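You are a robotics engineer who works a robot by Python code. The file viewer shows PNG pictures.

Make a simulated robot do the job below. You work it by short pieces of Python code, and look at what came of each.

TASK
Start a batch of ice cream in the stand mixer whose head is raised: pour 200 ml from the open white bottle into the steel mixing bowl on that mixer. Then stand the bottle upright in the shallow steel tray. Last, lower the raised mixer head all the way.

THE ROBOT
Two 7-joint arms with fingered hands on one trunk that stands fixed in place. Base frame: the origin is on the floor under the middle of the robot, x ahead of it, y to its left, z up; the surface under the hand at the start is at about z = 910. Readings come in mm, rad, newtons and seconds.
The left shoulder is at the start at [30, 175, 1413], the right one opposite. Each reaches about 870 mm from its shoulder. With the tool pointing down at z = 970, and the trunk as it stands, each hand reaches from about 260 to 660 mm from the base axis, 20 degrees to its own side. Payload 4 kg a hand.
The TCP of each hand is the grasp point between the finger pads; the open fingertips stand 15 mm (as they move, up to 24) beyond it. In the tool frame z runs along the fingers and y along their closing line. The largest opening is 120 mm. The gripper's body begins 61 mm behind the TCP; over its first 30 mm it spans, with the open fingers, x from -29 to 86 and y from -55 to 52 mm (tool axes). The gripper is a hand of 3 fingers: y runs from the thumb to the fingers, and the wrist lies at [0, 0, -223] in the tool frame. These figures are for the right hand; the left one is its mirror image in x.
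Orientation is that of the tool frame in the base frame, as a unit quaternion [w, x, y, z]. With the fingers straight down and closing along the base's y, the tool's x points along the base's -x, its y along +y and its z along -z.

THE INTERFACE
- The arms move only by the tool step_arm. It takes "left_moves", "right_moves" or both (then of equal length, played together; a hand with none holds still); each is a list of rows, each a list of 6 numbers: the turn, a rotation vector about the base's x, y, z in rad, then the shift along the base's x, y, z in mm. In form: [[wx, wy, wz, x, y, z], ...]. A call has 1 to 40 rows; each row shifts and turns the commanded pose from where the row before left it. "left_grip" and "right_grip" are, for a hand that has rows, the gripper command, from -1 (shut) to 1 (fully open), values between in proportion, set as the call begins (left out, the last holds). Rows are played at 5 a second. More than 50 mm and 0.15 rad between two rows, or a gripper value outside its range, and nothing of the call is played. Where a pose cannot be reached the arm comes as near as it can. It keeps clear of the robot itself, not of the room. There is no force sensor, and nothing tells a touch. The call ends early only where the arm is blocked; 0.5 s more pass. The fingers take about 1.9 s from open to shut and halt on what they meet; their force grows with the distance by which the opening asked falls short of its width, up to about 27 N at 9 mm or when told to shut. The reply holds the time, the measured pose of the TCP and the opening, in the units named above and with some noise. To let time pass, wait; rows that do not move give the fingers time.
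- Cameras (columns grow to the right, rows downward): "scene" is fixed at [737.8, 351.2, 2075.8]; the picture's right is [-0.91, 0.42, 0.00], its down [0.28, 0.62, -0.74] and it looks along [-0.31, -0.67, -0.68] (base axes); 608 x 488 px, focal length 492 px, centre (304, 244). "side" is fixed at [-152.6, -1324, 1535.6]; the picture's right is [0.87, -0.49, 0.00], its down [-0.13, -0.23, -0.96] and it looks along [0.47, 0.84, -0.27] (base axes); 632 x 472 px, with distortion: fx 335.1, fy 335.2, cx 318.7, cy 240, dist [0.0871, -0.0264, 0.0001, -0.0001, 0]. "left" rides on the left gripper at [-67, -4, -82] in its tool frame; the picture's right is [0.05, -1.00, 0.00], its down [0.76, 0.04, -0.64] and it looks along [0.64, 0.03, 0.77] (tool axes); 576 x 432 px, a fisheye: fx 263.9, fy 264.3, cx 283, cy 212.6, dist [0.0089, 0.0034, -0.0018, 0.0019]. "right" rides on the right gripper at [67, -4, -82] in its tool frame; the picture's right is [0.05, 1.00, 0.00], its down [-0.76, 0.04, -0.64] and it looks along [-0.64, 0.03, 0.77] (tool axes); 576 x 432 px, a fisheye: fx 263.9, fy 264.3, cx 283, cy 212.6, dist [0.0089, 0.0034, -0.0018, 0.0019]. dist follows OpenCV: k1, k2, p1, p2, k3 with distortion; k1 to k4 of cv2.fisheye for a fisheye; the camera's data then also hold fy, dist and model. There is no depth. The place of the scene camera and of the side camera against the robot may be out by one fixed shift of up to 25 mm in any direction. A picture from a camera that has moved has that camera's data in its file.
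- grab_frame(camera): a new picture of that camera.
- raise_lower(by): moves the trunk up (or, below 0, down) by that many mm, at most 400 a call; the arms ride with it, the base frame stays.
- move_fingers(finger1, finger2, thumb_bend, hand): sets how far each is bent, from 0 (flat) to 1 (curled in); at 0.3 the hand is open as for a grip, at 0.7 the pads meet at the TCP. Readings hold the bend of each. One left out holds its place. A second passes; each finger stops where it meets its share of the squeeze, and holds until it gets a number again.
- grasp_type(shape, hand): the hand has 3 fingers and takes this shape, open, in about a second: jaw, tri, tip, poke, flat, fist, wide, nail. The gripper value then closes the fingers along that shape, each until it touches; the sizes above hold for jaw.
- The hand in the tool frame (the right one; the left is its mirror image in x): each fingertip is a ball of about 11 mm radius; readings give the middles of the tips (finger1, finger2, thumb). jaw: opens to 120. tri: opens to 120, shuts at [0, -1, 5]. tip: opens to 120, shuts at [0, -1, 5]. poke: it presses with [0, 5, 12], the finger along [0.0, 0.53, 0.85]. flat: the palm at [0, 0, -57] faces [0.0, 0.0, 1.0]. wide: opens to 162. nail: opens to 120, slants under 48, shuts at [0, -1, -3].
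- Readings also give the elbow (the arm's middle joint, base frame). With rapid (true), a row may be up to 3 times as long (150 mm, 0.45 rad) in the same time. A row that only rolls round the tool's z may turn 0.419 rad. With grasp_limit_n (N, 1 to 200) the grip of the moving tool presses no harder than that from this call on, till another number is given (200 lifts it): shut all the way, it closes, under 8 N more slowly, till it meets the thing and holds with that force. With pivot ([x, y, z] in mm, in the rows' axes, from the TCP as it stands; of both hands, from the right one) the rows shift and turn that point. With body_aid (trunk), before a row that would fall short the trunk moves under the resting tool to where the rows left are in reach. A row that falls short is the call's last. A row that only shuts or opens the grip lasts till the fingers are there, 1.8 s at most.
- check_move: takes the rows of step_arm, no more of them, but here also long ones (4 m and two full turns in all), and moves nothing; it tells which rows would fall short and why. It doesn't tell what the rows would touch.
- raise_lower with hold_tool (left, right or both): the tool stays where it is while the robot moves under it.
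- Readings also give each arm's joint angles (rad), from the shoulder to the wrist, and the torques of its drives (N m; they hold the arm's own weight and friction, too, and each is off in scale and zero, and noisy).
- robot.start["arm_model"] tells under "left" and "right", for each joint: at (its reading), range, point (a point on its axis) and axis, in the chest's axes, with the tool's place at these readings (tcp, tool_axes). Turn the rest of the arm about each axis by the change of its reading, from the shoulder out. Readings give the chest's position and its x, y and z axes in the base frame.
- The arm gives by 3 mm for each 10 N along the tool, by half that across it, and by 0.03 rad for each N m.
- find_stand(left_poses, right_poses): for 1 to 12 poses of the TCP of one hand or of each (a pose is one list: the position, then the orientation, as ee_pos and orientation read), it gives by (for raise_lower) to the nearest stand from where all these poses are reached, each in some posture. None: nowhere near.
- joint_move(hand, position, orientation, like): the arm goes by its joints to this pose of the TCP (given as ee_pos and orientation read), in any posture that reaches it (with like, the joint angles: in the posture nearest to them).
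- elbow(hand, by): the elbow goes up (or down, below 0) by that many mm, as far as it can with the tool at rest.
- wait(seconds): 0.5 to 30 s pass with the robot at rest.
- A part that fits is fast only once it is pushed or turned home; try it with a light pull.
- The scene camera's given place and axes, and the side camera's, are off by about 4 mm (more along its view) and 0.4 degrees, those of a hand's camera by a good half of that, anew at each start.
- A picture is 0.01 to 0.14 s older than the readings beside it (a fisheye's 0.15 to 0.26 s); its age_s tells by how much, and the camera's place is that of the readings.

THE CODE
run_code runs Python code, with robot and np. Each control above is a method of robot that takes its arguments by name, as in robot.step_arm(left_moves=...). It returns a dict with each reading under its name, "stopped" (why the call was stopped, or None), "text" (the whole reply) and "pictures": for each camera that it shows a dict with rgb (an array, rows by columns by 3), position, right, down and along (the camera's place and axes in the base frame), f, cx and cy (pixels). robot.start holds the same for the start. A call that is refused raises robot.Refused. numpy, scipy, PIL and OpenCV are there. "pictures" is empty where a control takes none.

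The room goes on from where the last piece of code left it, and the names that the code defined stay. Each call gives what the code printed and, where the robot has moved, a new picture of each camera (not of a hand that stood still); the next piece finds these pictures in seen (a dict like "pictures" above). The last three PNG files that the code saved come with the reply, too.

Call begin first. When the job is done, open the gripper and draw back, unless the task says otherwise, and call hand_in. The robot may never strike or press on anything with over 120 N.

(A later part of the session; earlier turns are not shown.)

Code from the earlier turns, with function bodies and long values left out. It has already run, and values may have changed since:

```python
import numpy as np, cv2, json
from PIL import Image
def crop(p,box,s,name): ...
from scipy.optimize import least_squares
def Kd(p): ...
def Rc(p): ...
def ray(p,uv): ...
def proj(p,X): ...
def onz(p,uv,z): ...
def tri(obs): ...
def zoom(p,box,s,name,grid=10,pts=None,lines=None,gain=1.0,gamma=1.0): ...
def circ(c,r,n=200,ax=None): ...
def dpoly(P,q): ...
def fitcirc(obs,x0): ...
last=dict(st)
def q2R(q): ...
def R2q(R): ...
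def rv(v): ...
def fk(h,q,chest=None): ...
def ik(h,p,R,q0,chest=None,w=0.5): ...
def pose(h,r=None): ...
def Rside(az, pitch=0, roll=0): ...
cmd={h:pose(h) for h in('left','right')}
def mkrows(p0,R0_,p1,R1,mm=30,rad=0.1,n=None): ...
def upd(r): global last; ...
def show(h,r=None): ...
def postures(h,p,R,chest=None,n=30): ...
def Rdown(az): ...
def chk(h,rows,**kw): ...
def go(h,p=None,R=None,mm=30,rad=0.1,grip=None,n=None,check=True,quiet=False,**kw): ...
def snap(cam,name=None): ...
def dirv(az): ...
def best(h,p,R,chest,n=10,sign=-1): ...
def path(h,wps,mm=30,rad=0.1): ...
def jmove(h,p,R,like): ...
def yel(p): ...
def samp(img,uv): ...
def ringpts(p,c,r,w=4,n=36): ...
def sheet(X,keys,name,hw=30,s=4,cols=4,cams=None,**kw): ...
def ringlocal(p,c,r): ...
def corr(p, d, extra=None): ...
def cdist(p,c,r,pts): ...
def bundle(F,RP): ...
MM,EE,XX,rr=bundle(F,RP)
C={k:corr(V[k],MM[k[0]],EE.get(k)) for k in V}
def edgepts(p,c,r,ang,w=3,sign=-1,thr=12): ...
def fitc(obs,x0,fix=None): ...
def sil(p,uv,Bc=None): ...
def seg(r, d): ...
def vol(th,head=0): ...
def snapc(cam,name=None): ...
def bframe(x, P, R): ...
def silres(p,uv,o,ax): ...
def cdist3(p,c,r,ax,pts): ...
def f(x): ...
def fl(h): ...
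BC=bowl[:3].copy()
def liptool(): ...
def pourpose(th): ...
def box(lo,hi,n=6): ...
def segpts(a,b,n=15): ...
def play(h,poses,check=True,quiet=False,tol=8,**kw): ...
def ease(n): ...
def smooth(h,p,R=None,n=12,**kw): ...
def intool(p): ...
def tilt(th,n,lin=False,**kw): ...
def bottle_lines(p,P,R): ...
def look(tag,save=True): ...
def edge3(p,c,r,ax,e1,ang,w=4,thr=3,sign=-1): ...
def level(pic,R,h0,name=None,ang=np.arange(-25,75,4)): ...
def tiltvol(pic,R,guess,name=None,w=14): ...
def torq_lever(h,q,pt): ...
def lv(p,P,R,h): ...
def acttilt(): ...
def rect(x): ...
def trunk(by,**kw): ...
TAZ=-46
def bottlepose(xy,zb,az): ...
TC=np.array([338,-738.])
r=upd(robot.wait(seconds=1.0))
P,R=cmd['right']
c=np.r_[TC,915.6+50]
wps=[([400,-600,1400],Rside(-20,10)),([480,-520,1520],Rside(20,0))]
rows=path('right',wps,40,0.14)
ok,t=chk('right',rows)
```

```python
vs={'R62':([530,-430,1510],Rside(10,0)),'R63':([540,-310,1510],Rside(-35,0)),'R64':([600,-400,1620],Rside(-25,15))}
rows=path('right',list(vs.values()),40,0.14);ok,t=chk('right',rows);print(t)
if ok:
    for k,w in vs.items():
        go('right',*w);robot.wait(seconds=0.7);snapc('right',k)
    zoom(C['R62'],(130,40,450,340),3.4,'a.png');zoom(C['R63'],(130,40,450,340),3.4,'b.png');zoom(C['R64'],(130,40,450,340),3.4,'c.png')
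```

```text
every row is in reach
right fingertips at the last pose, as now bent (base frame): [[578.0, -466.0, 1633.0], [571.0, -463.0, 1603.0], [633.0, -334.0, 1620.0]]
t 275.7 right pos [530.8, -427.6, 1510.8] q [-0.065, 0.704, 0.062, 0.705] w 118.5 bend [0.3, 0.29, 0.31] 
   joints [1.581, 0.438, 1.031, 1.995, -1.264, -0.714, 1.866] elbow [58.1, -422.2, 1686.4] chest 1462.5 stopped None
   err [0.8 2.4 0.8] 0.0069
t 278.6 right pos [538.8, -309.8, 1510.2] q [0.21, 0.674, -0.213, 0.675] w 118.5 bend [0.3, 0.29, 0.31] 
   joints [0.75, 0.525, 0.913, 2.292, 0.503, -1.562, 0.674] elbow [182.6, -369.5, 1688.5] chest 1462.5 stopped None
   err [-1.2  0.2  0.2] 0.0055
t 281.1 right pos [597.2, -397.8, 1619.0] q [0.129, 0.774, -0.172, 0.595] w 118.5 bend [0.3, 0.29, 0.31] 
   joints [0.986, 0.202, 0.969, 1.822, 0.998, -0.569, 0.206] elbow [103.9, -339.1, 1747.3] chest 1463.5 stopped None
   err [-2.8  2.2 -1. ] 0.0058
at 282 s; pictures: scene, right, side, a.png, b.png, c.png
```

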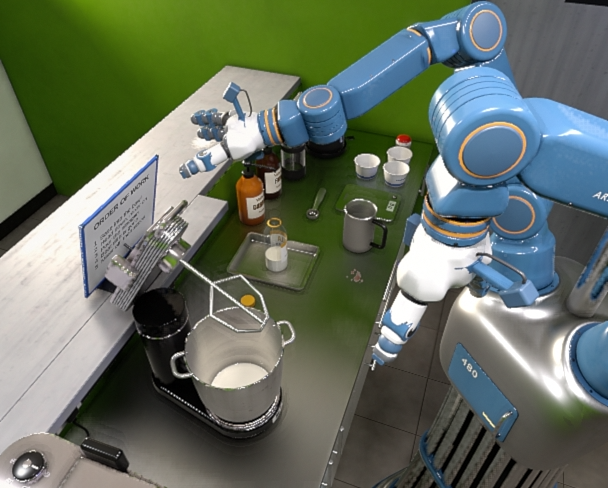

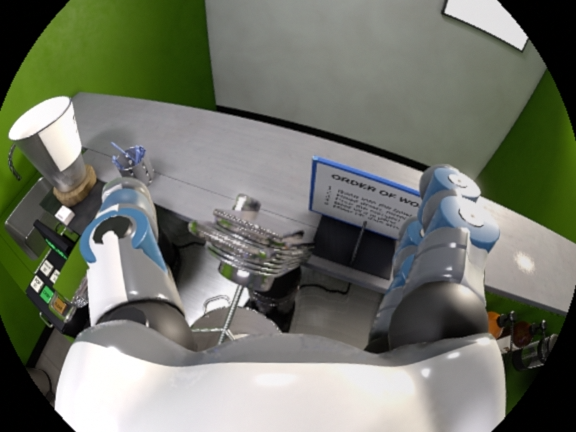

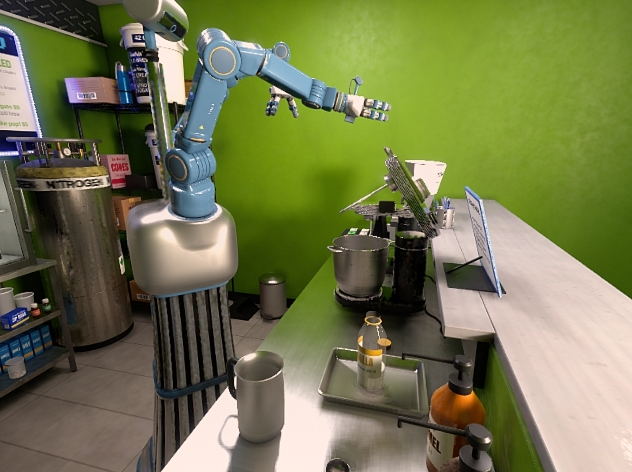

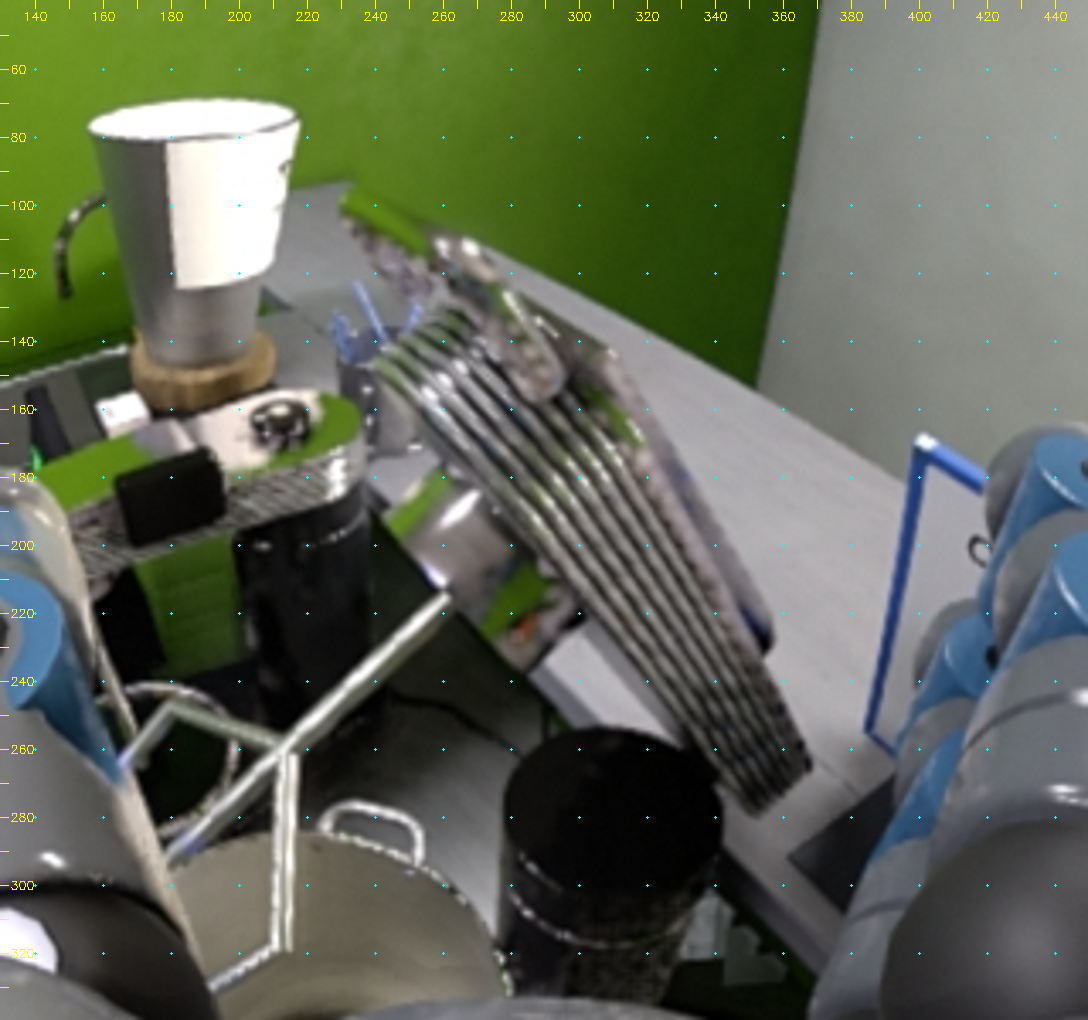

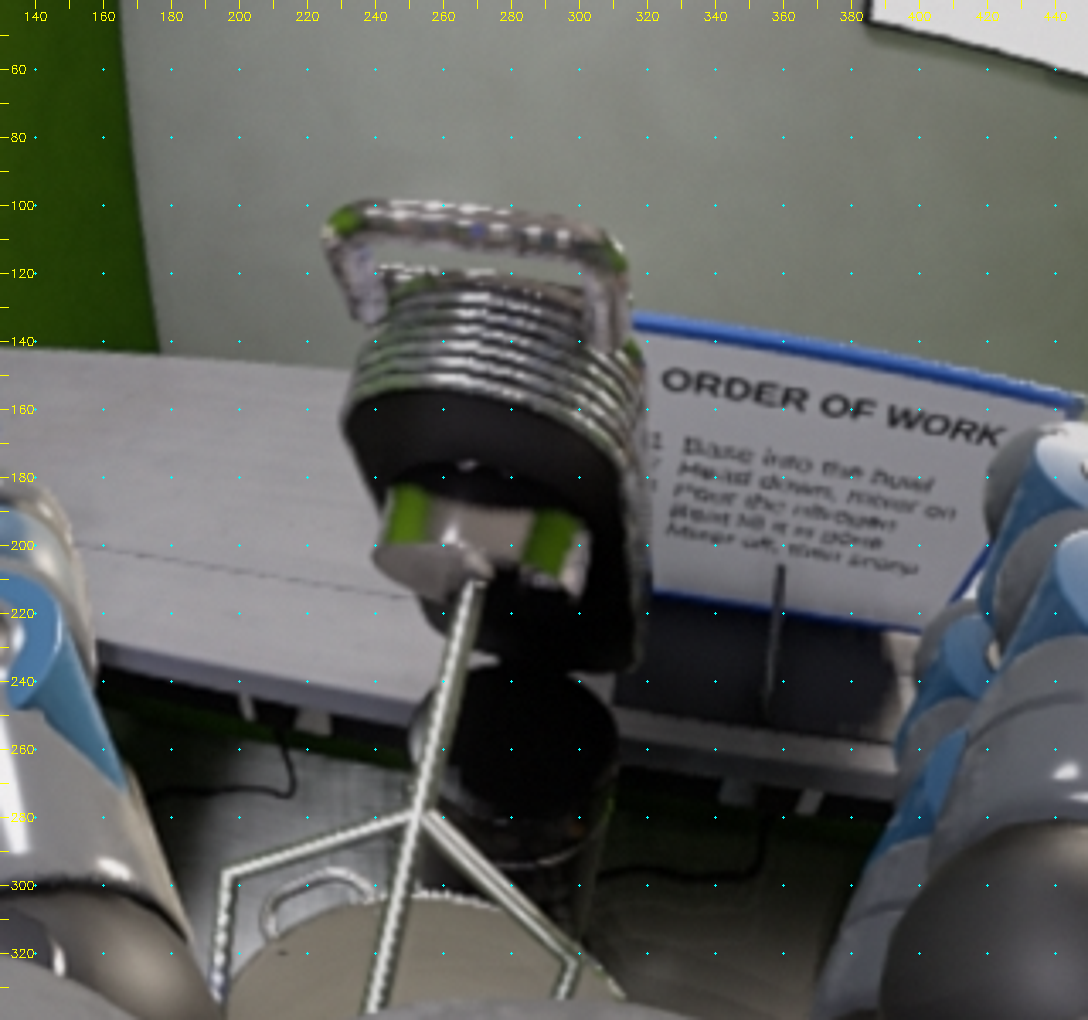

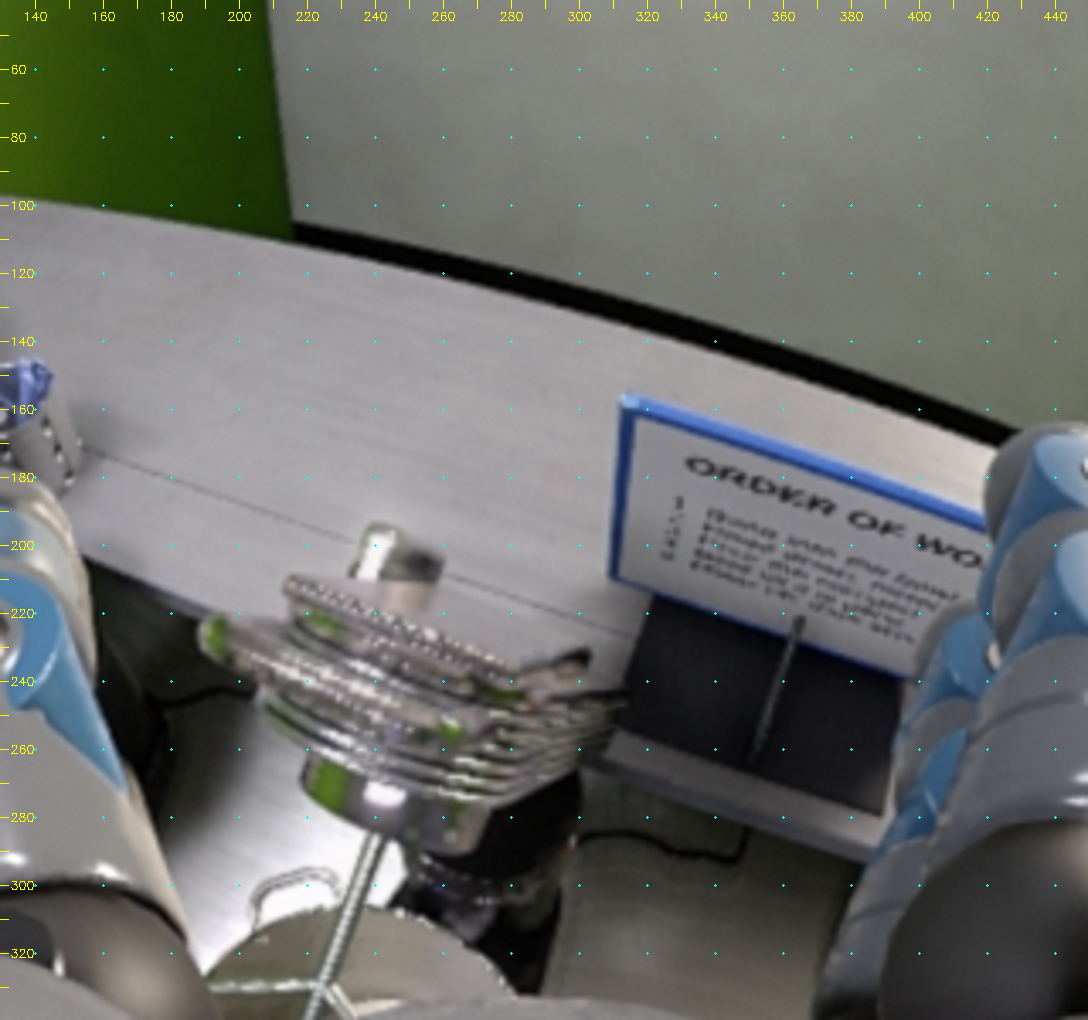

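```python
HL,res=tri([(C['R63'],(231,105)),(C['R64'],(194,226)),(C['R62'],(235,99.5)),(C['R61'],(215.5,90))]);print('HL',HL,res)
HR,res=tri([(C['R63'],(308,114)),(C['R64'],(261,254)),(C['R62'],(265,114))]);print('HR',HR,res)
print('bar',HL-HR,np.linalg.norm(HL-HR),np.degrees(np.arctan2(*(HL-HR)[1::-1])))
bj,res=tri([(C['R61'],(194,216)),(C['R62'],(213.5,260)),(C['R63'],(253,279)),(C['R0'],(250,244)),(C['R1'],(272,257.5)),(C['R2'],(338.5,327.5))]);print('bj',bj,res)
sh,res=tri([(C['R61'],(232,185)),(C['R62'],(261,215.5)),(C['R63'],(269.5,210.5)),(C['R1'],(243,291))]);print('shaft top',sh,res)
tipb=(XX['b3']+XX['b4'])/2;d=sh-tipb;print(d,np.degrees(np.arctan2(d[1],d[0])),np.degrees(np.arctan2(d[2],np.hypot(*d[:2]))))
col,f=fitcirc([(C['R62'],[(278,275),(283,262),(300,254.5),(325,258),(340,272),(342,285)]),(C['R61'],[(260,253),(264,241),(283,233),(303,237),(317,252)]),(C['R63'],[(250.5,255),(257,242),(285,235.5),(305,245),(311,258)]),(C['S0'],[(132.5,310),(138,296),(158,287.5),(178,293),(185,305)]),(C['D0'],[(395,234),(400,231.5),(412,230.5),(415,238),(402,237)])],[725,-440,1205,58]);print('col',col,f)
print('dir',np.degrees(np.arctan2(col[1]-BC[1],col[0]-BC[0])),np.linalg.norm(col[:2]-BC[:2]))
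for nm,o in {'back low right':[('R61',(326,258.5)),('R62',(352,279)),('R63',(314,236.5))],'back top right':[('R61',(341,247)),('R62',(368,265))]}.items():
    print(nm,tri([(C[k],v) for k,v in o]))
```

```text
HL [ 684.2   -353.216 1511.196] [[1.0, 1.2], [-0.6, -1.1], [0.4, -0.9], [-0.7, 0.4]]
HR [ 632.701 -397.111 1513.897] [[0.0, -2.4], [-2.3, 1.8], [2.5, 1.9]]
bar [51.498 43.895 -2.701] 67.72135662562022 40.44309176853399
bj [ 625.654 -335.799 1343.604] [[-0.7, -0.3], [-0.3, -1.0], [-1.1, 0.3], [-0.4, -0.6], [-0.7, 0.5], [-0.4, -0.6]]
shaft top [ 665.38  -384.079 1388.502] [[0.6, -2.0], [-0.0, -0.9], [0.5, 2.4], [-0.2, -0.6]]
[ 116.962 -130.982  113.322] -48.23631277490081 32.835265463811815
col [ 733.194 -454.568 1202.23    57.513] [0.4 0.5 0.7 0.5 0.3 0.7 1.3 0.4 0.3 0.1 0.2 0.  0.9 0.  0.1 0.3 0.8 0.6 0.4 1.4 1.7 1.  0.  0.4 0.9 0.2]
dir -47.40762510401473 189.5520201998839
back low right (array([ 728.469, -527.527, 1222.296]), [[-0.8, 0.8], [0.8, -0.3], [-0.3, -0.5]])
back top right (array([ 744.877, -549.117, 1246.254]), [[-0.3, 0.6], [0.3, -0.7]])
at 282 s; pictures: none, as the robot has not moved
```

```python
MAZ=-47.4;md=dirv(MAZ);me=dirv(MAZ+90);MO=np.r_[BC[:2],0]
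def toM(X): X=np.array(X)-MO;return np.array([X@md,X@me,X[...,2]]).T
def frM(s,e,z): return MO+s*md+e*me+np.array([0,0,z])
def onside(p,uv,e=0):
    v=ray(p,uv);t=(e-(p['position']-MO)@me)/(v@me);return toM(p['position']+t*v)
print('HL',toM(HL),'HR',toM(HR),'bj',toM(bj),'tip',toM(tipb),'sh',toM(sh))
zoom(C['R61'],(195,70,295,190),9,'a.png',grid=5)
zoom(C['R63'],(215,90,335,190),9,'b.png',grid=5)
HNG=np.array([243,1197.]);HB=toM((HL+HR)/2);print(HB)
def barpos(a,H=None):
    H=HNG if H is None else H;v=np.array([HB[0],HB[2]])-H;c,s=np.cos(np.radians(a)),np.sin(np.radians(a))
    w=np.array([c*v[0]-s*v[1],s*v[0]+c*v[1]])+H;return frM(w[0],HB[1],w[1])
q=np.array(last['right_joint angles'])
for pa,pb in((57,0),(50,15),(45,25)):
  for cz in(1462,1400):
    q=np.array([0.6,0.3,0.6,1.6,1.0,-0.6,-1.2]);print(pa,pb,cz)
    for a in(0,20,40,57):
        P=barpos(a);R=Rside(MAZ,pa+(pb-pa)*a/57,-90)
        q,e=ik('right',P,R,q,[0.7,-1.2,cz]);print('  ',a,P.round(),q,round(e,1),fk('right',q,[0.7,-1.2,cz])[2][3].round())
```

```text
HL [  81.784   32.513 1511.196] HR [  79.237  -35.107 1513.897] bj [  29.335    1.207 1343.604] tip [ -83.821    0.332 1275.18 ] sh [  91.764   -2.231 1388.502]
[  80.51    -1.297 1512.546]
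57 0 1462
   0 [ 658. -375. 1513.] [ 0.404  0.795  0.846  0.923  1.739 -1.397 -2.093] 0.0 [ 275. -321. 1639.]
   20 [ 592. -303. 1438.] [ 0.526  0.645  0.847  1.8    1.275 -1.32  -1.264] 0.0 [ 233. -344. 1669.]
   40 [ 547. -254. 1334.] [ 0.38   0.943  0.621  2.083  0.79  -1.763 -0.72 ] 0.0 [ 304. -317. 1594.]
   57 [ 529. -235. 1233.] [ 0.143  1.312  0.207  1.905  0.674 -2.007 -0.359] 0.0 [ 359. -231. 1497.]
57 0 1400
   0 [ 658. -375. 1513.] [ 0.267  0.841  0.9    0.612  1.671 -1.547 -2.28 ] 0.0 [ 292. -286. 1579.]
   20 [ 592. -303. 1438.] [ 0.532  0.577  0.936  1.715  1.374 -1.359 -1.411] 0.0 [ 217. -340. 1625.]
   40 [ 547. -254. 1334.] [ 0.407  0.812  0.741  2.103  0.879 -1.741 -0.829] 0.0 [ 279. -324. 1570.]
   57 [ 529. -235. 1233.] [ 0.136  1.148  0.272  2.025  0.715 -2.007 -0.423] 0.0 [ 347. -244. 1487.]
50 15 1462
   0 [ 658. -375. 1513.] [ 0.42   0.719  0.772  1.104  1.684 -1.279 -1.951] 0.0 [ 259. -326. 1656.]
   20 [ 592. -303. 1438.] [ 0.467  0.607  0.757  1.792  1.326 -1.263 -1.261] 0.0 [ 230. -334. 1680.]
   40 [ 547. -254. 1334.] [ 0.363  0.848  0.616  2.074  0.946 -1.582 -0.752] 0.0 [ 289. -316. 1622.]
   57 [ 529. -235. 1233.] [ 0.279  1.197  0.407  2.006  0.705 -1.845 -0.499] 0.0 [ 344. -278. 1522.]
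50 15 1400
   0 [ 658. -375. 1513.] [ 0.34   0.734  0.827  0.888  1.68  -1.409 -2.11 ] 0.0 [ 266. -307. 1598.]
   20 [ 592. -303. 1438.] [ 0.466  0.534  0.828  1.707  1.434 -1.298 -1.413] 0.0 [ 212. -328. 1637.]
   40 [ 547. -254. 1334.] [ 0.378  0.714  0.714  2.075  1.054 -1.556 -0.868] 0.0 [ 261. -318. 1597.]
   57 [ 529. -235. 1233.] [ 0.285  1.045  0.498  2.093  0.779 -1.841 -0.574] 0.0 [ 327. -289. 1508.]
45 25 1462
   0 [ 658. -375. 1513.] [ 0.416  0.676  0.717  1.211  1.622 -1.209 -1.846] 0.0 [ 250. -326. 1666.]
   20 [ 592. -303. 1438.] [ 0.43   0.588  0.701  1.79   1.351 -1.231 -1.258] 0.0 [ 229. -327. 1686.]
   40 [ 547. -254. 1334.] [ 0.352  0.791  0.605  2.057  1.048 -1.462 -0.794] 0.0 [ 279. -315. 1639.]
   57 [ 529. -235. 1233.] [ 0.293  1.095  0.446  2.039  0.825 -1.658 -0.542] 0.0 [ 332. -289. 1553.]
45 25 1400
   0 [ 658. -375. 1513.] [ 0.359  0.677  0.777  1.027  1.646 -1.325 -2.004] 0.0 [ 253. -313. 1609.]
   20 [ 592. -303. 1438.] [ 0.43   0.515  0.772  1.703  1.461 -1.269 -1.414] 0.0 [ 210. -323. 1642.]
   40 [ 547. -254. 1334.] [ 0.365  0.66   0.697  2.046  1.165 -1.443 -0.92 ] 0.0 [ 250. -316. 1611.]
   57 [ 529. -235. 1233.] [ 0.3    0.944  0.538  2.104  0.918 -1.647 -0.626] 0.0 [ 311. -298. 1537.]
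at 282 s; pictures: a.png, b.png
```

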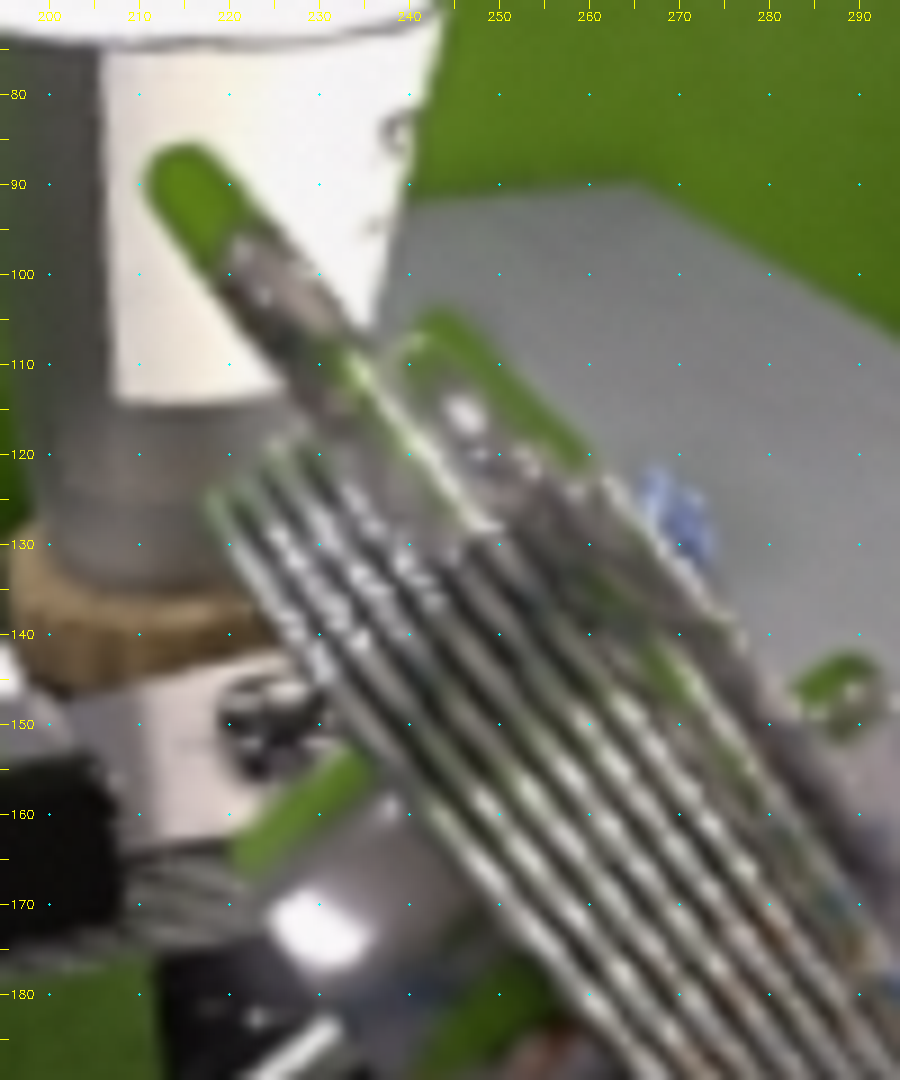

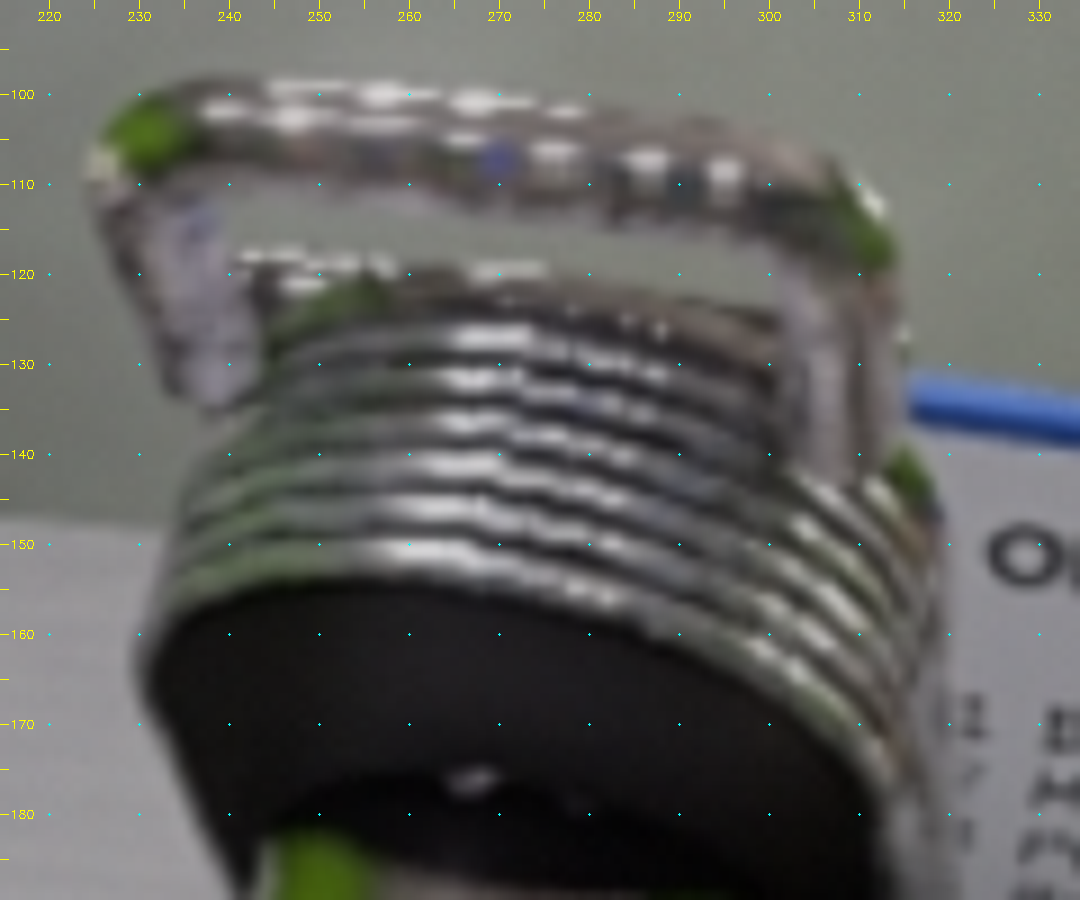

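```python
def trisz(obs,x0):
    s=least_squares(lambda x:[dpoly(proj(C[k],np.array([frM(x[0],e,x[1]) for e in np.linspace(-w,w,9)])),np.array(uv,float)) for k,uv,w in obs],x0);return s.x,s.fun.round(1)
print('bar',trisz([('R63',(255,105),30),('R63',(285,108.5),30),('R61',(217.5,92.5),30),('R62',(250,107),30),('R64',(215,234),30),('R64',(245,247),30)],[80,1512]))
for k,uv in[('R63',(269,106.5)),('R61',(219,94)),('R62',(250,106)),('R64',(227,240))]: print(k,onside(C[k],uv))
print('front low',trisz([('R61',(218.5,125.5),15),('R63',(267,153.5),8),('R62',(241,149),25),('R64',(238,265),8)],[80,1470]))
print('front top',trisz([('R61',(243,106.5),25),('R63',(270,119.5),15),('R64',(245,224),15)],[110,1500]))
```

```text
bar (array([  81.571, 1513.076]), array([0.9, 0.3, 0.1, 1.7, 0.1, 0.4]))
R63 [  87.019    0.    1511.943]
R61 [  81.592    0.    1513.912]
R62 [  81.703   -0.    1512.056]
R64 [  85.392    0.    1503.259]
front low (array([  80.122, 1467.3  ]), array([1.3, 1.5, 2.8, 1.7]))
front top (array([ 114.656, 1489.614]), array([0., 0., 0.]))
at 282 s; pictures: none, as the robot has not moved
```

```python
HB=np.array([81.6,-1.0,1513.]);HNG=np.array([242,1195.]);TOT=57.5
def headpose(a,depth=2.,H=None):
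    R=Rside(MAZ,50+(20-50)*a/TOT,-90);return barpos(a,H)+depth*R[:,2]+1.0*R[:,1],R
wps=[([580,-320,1625],Rside(MAZ,40,-45)),headpose(0,-110),headpose(0,-60)]
ok,t=chk('right',path('right',wps+[headpose(a) for a in(0,10,20,30,40,50,59)],45,0.145));print(t)
if ok:
    go('right',*wps[0],grip=0.0);go('right',*wps[1]);go('right',*wps[2],mm=15)
    robot.wait(seconds=0.7);p=snapc('right','R70')
    barl=np.array([barpos(0)+e*me for e in np.linspace(-34,34,9)])
    zoom(p,(130,20,450,340),3.2,'a.png',lines=[proj(p,barl)])
    print(last['right_fingertips'])
```

```text
every row is in reach
right fingertips at the last pose, as now bent (base frame): [[558.0, -243.0, 1286.0], [535.0, -265.0, 1287.0], [514.0, -217.0, 1153.0]]
t 284.1 right pos [579.6, -319.4, 1625.3] q [0.302, 0.908, -0.02, 0.291] w 59.8 bend [0.5, 0.5, 0.5] 
   joints [0.447, 0.421, 0.923, 1.422, 1.655, -1.403, -0.995] elbow [182.3, -317.2, 1725.2] chest 1462.0 stopped None
   err [-0.4  0.6  0.3] 0.008
t 286.4 right pos [611.4, -322.6, 1597.5] q [0.318, 0.876, 0.342, 0.124] w 59.8 bend [0.5, 0.5, 0.5] 
   joints [0.396, 0.599, 0.944, 1.164, 1.695, -1.494, -1.932] elbow [228.5, -311.4, 1691.8] chest 1463.6 stopped None
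   err [-0.7  1.7 -0.4] 0.002
t 287.8 right pos [633.0, -346.1, 1561.3] q [0.317, 0.876, 0.341, 0.125] w 59.8 bend [0.5, 0.5, 0.5] 
   joints [0.433, 0.66, 0.915, 1.148, 1.663, -1.414, -1.936] elbow [240.8, -322.1, 1675.0] chest 1463.2 stopped None
   err [-0.8  1.8  1.7] 0.0038
[[16.0, 40.3, 4.5], [-16.4, 41.5, 5.1], [0.6, -42.0, 2.5]]
at 289 s; pictures: scene, right, side, a.png
```

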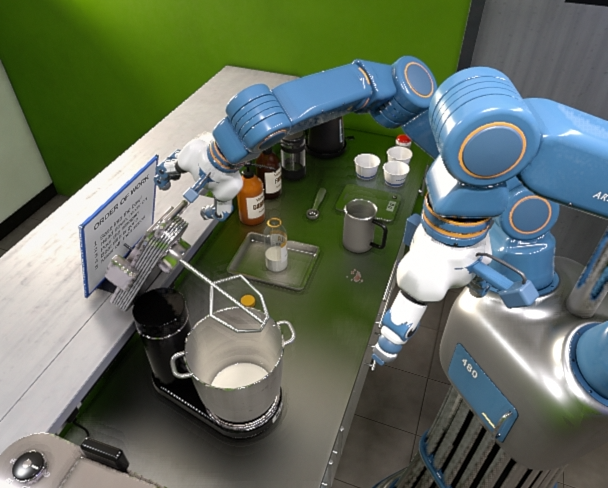

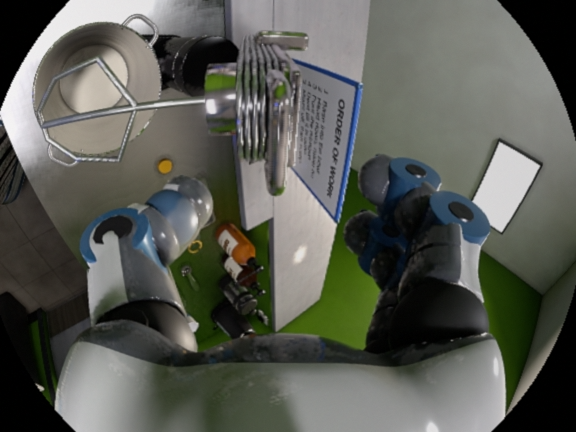

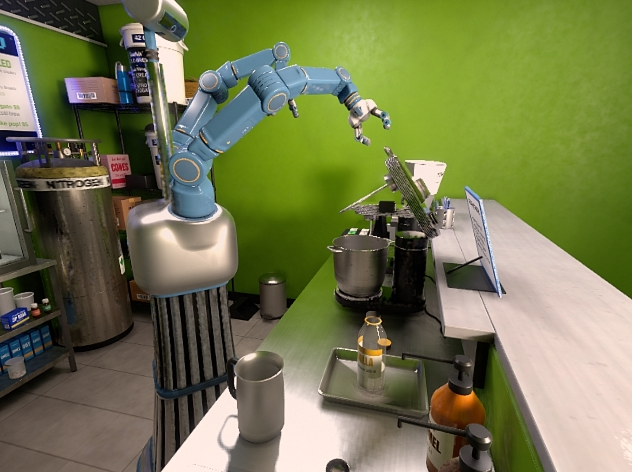

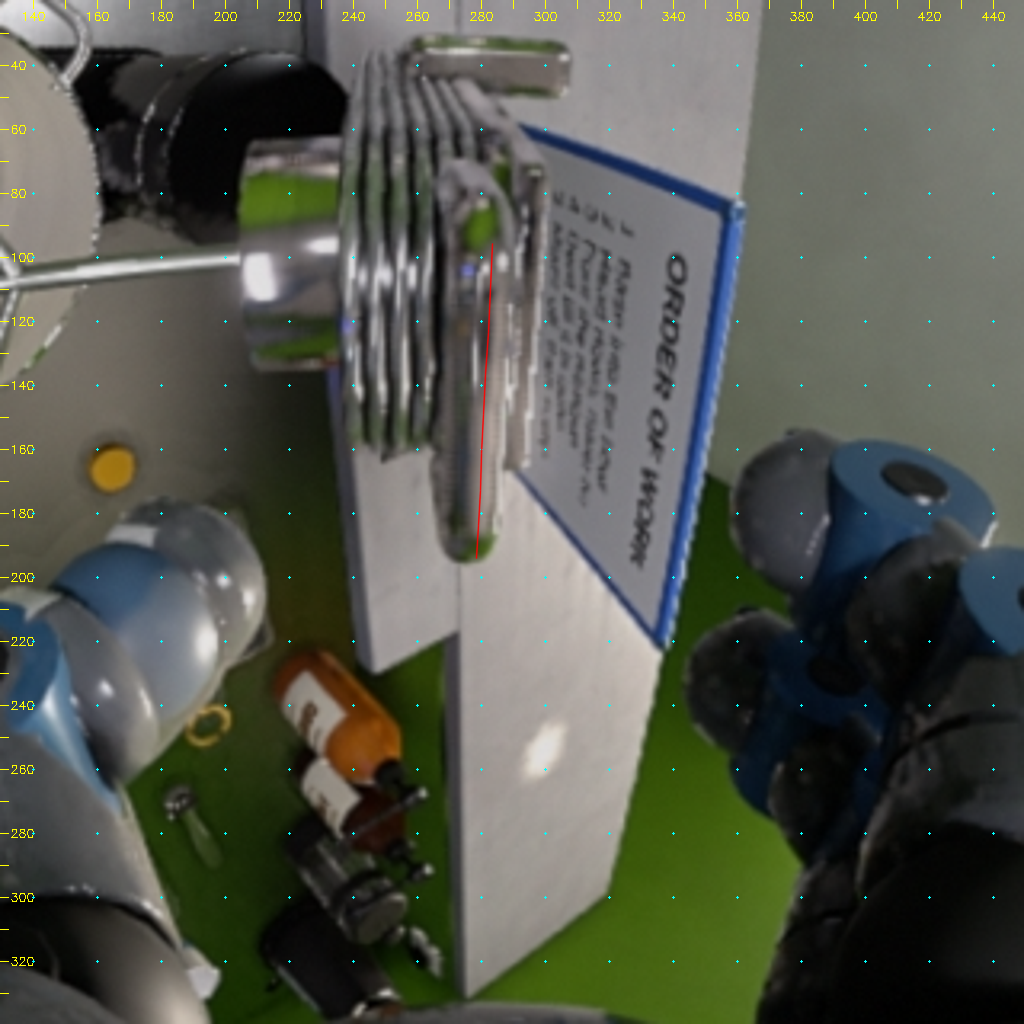

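```python
HB=np.array([80.5,2.0,1512.]);
go('right',*headpose(0,-20),mm=10)
robot.wait(seconds=0.7);p=snapc('right','R71')
barl=np.array([barpos(0)+e*me for e in np.linspace(-34,34,9)])
zoom(p,(130,20,450,340),3.2,'a.png',lines=[proj(p,barl)])
d=snapc('side','D71');zoom(d,(330,80,450,200),8,'b.png',lines=[proj(d,barl)])
```

```text
t 290.1 right pos [653.0, -363.2, 1528.1] q [0.317, 0.876, 0.341, 0.125] w 59.8 bend [0.5, 0.5, 0.5] 
   joints [0.445, 0.726, 0.885, 1.108, 1.632, -1.354, -1.946] elbow [253.7, -326.6, 1657.0] chest 1463.2 stopped None
   err [0.3 0.8 0.1] 0.0038
at 291 s; pictures: scene, right, side, a.png, b.png
```

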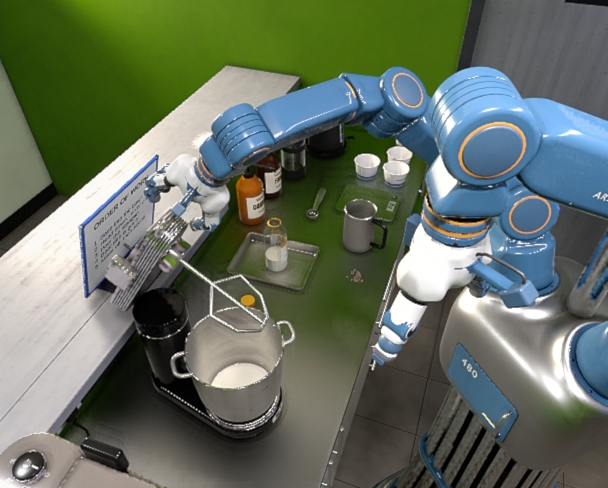

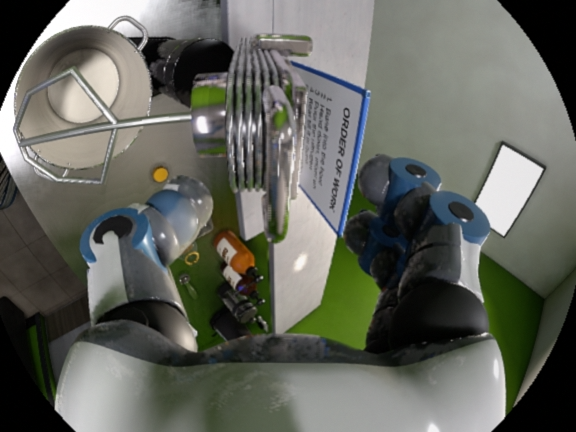

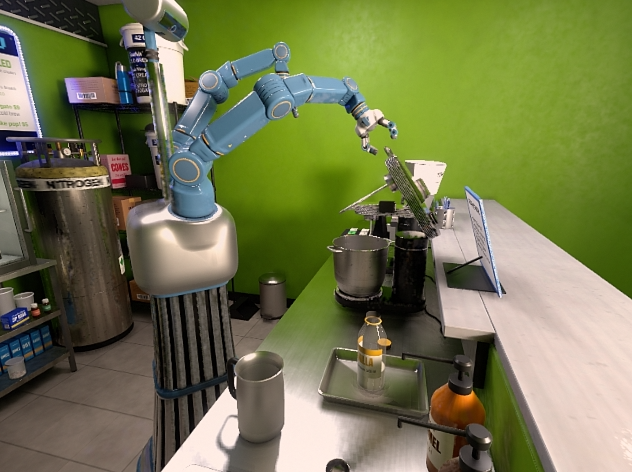

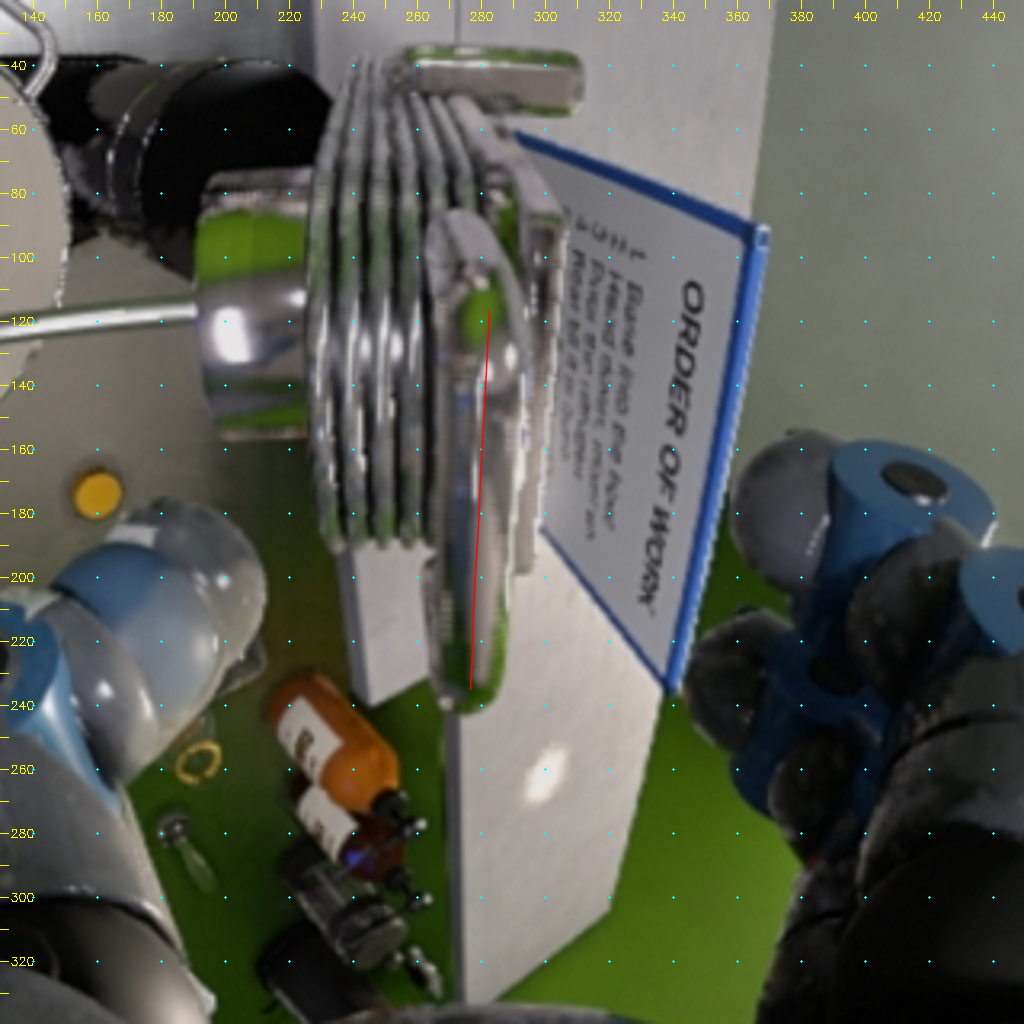

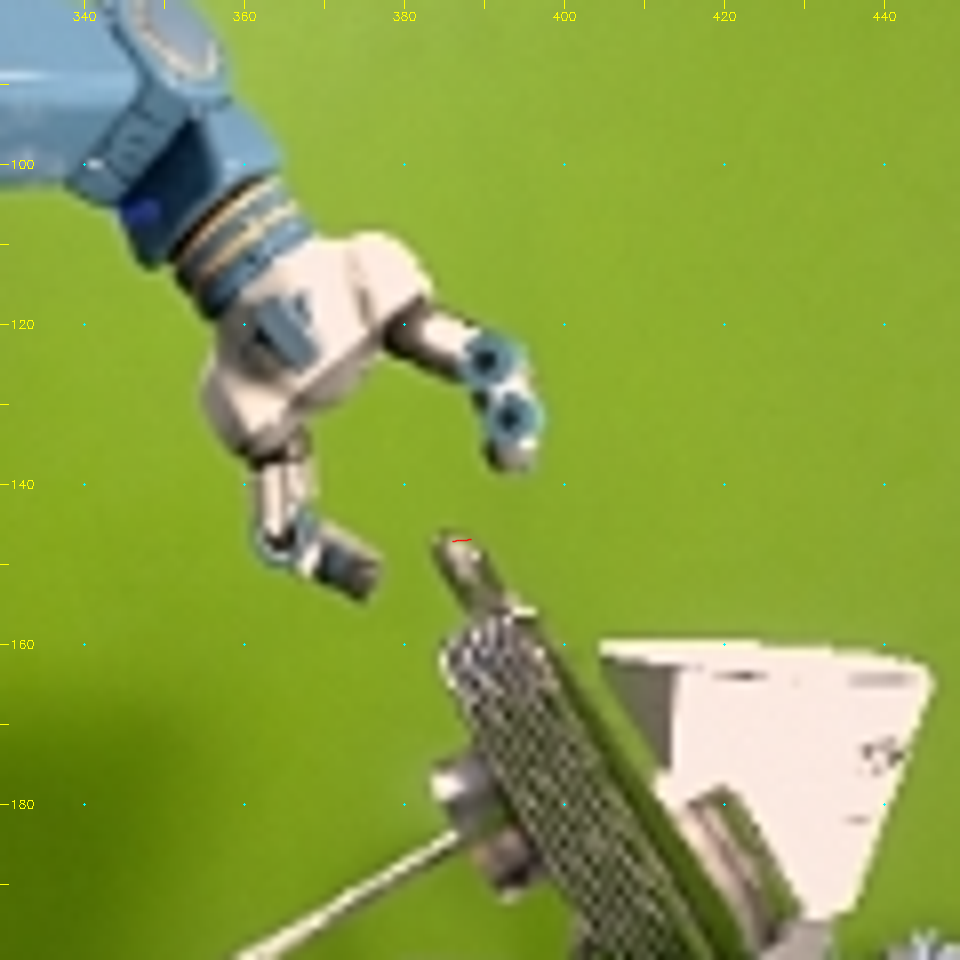

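```python
DEP=-1.0
go('right',*headpose(0,DEP),mm=5)
r=upd(robot.wait(seconds=0.5));Tfree=np.array(r['right_joint torques']);print(Tfree)
r=upd(robot.step_arm(right_moves=[[0]*6],right_grip=-1,grasp_limit_n=20))
r=upd(robot.wait(seconds=1.0));show('right');print(r['right_fingertips'],r['right_joint torques'],pose('right')[0]-cmd['right'][0])
p=snapc('right','R72');zoom(p,(130,20,450,340),3.2,'a.png',lines=[proj(p,barl)])
d=snapc('side','D72');zoom(d,(330,80,450,200),8,'b.png',lines=[proj(d,barl)])
```

```text
t 292.3 right pos [661.6, -372.0, 1513.3] q [0.317, 0.876, 0.341, 0.125] w 59.8 bend [0.5, 0.5, 0.5] 
   joints [0.45, 0.754, 0.873, 1.089, 1.618, -1.328, -1.953] elbow [262.6, -329.7, 1648.0] chest 1463.1 stopped None
   err [ 0.6  1.  -0.1] 0.0038
[ -6.38 -17.93   4.91  -4.08  -0.67   0.33   0.03]
t 296.5 right pos [662.2, -371.5, 1513.9] q [0.316, 0.877, 0.341, 0.126] w 6.6 bend [0.65, 0.66, 0.66] 
   joints [0.452, 0.756, 0.873, 1.089, 1.618, -1.326, -1.951] elbow [262.2, -332.9, 1647.7] chest 1462.6 stopped None
[[14.9, 10.6, 8.5], [-15.4, 11.3, 6.6], [-0.6, -15.3, 3.2]] [-8.09, -20.13, 6.17, -4.44, -0.81, 0.57, 0.02] [1.246 1.515 0.491]
at 297 s; pictures: scene, right, side, a.png, b.png
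```

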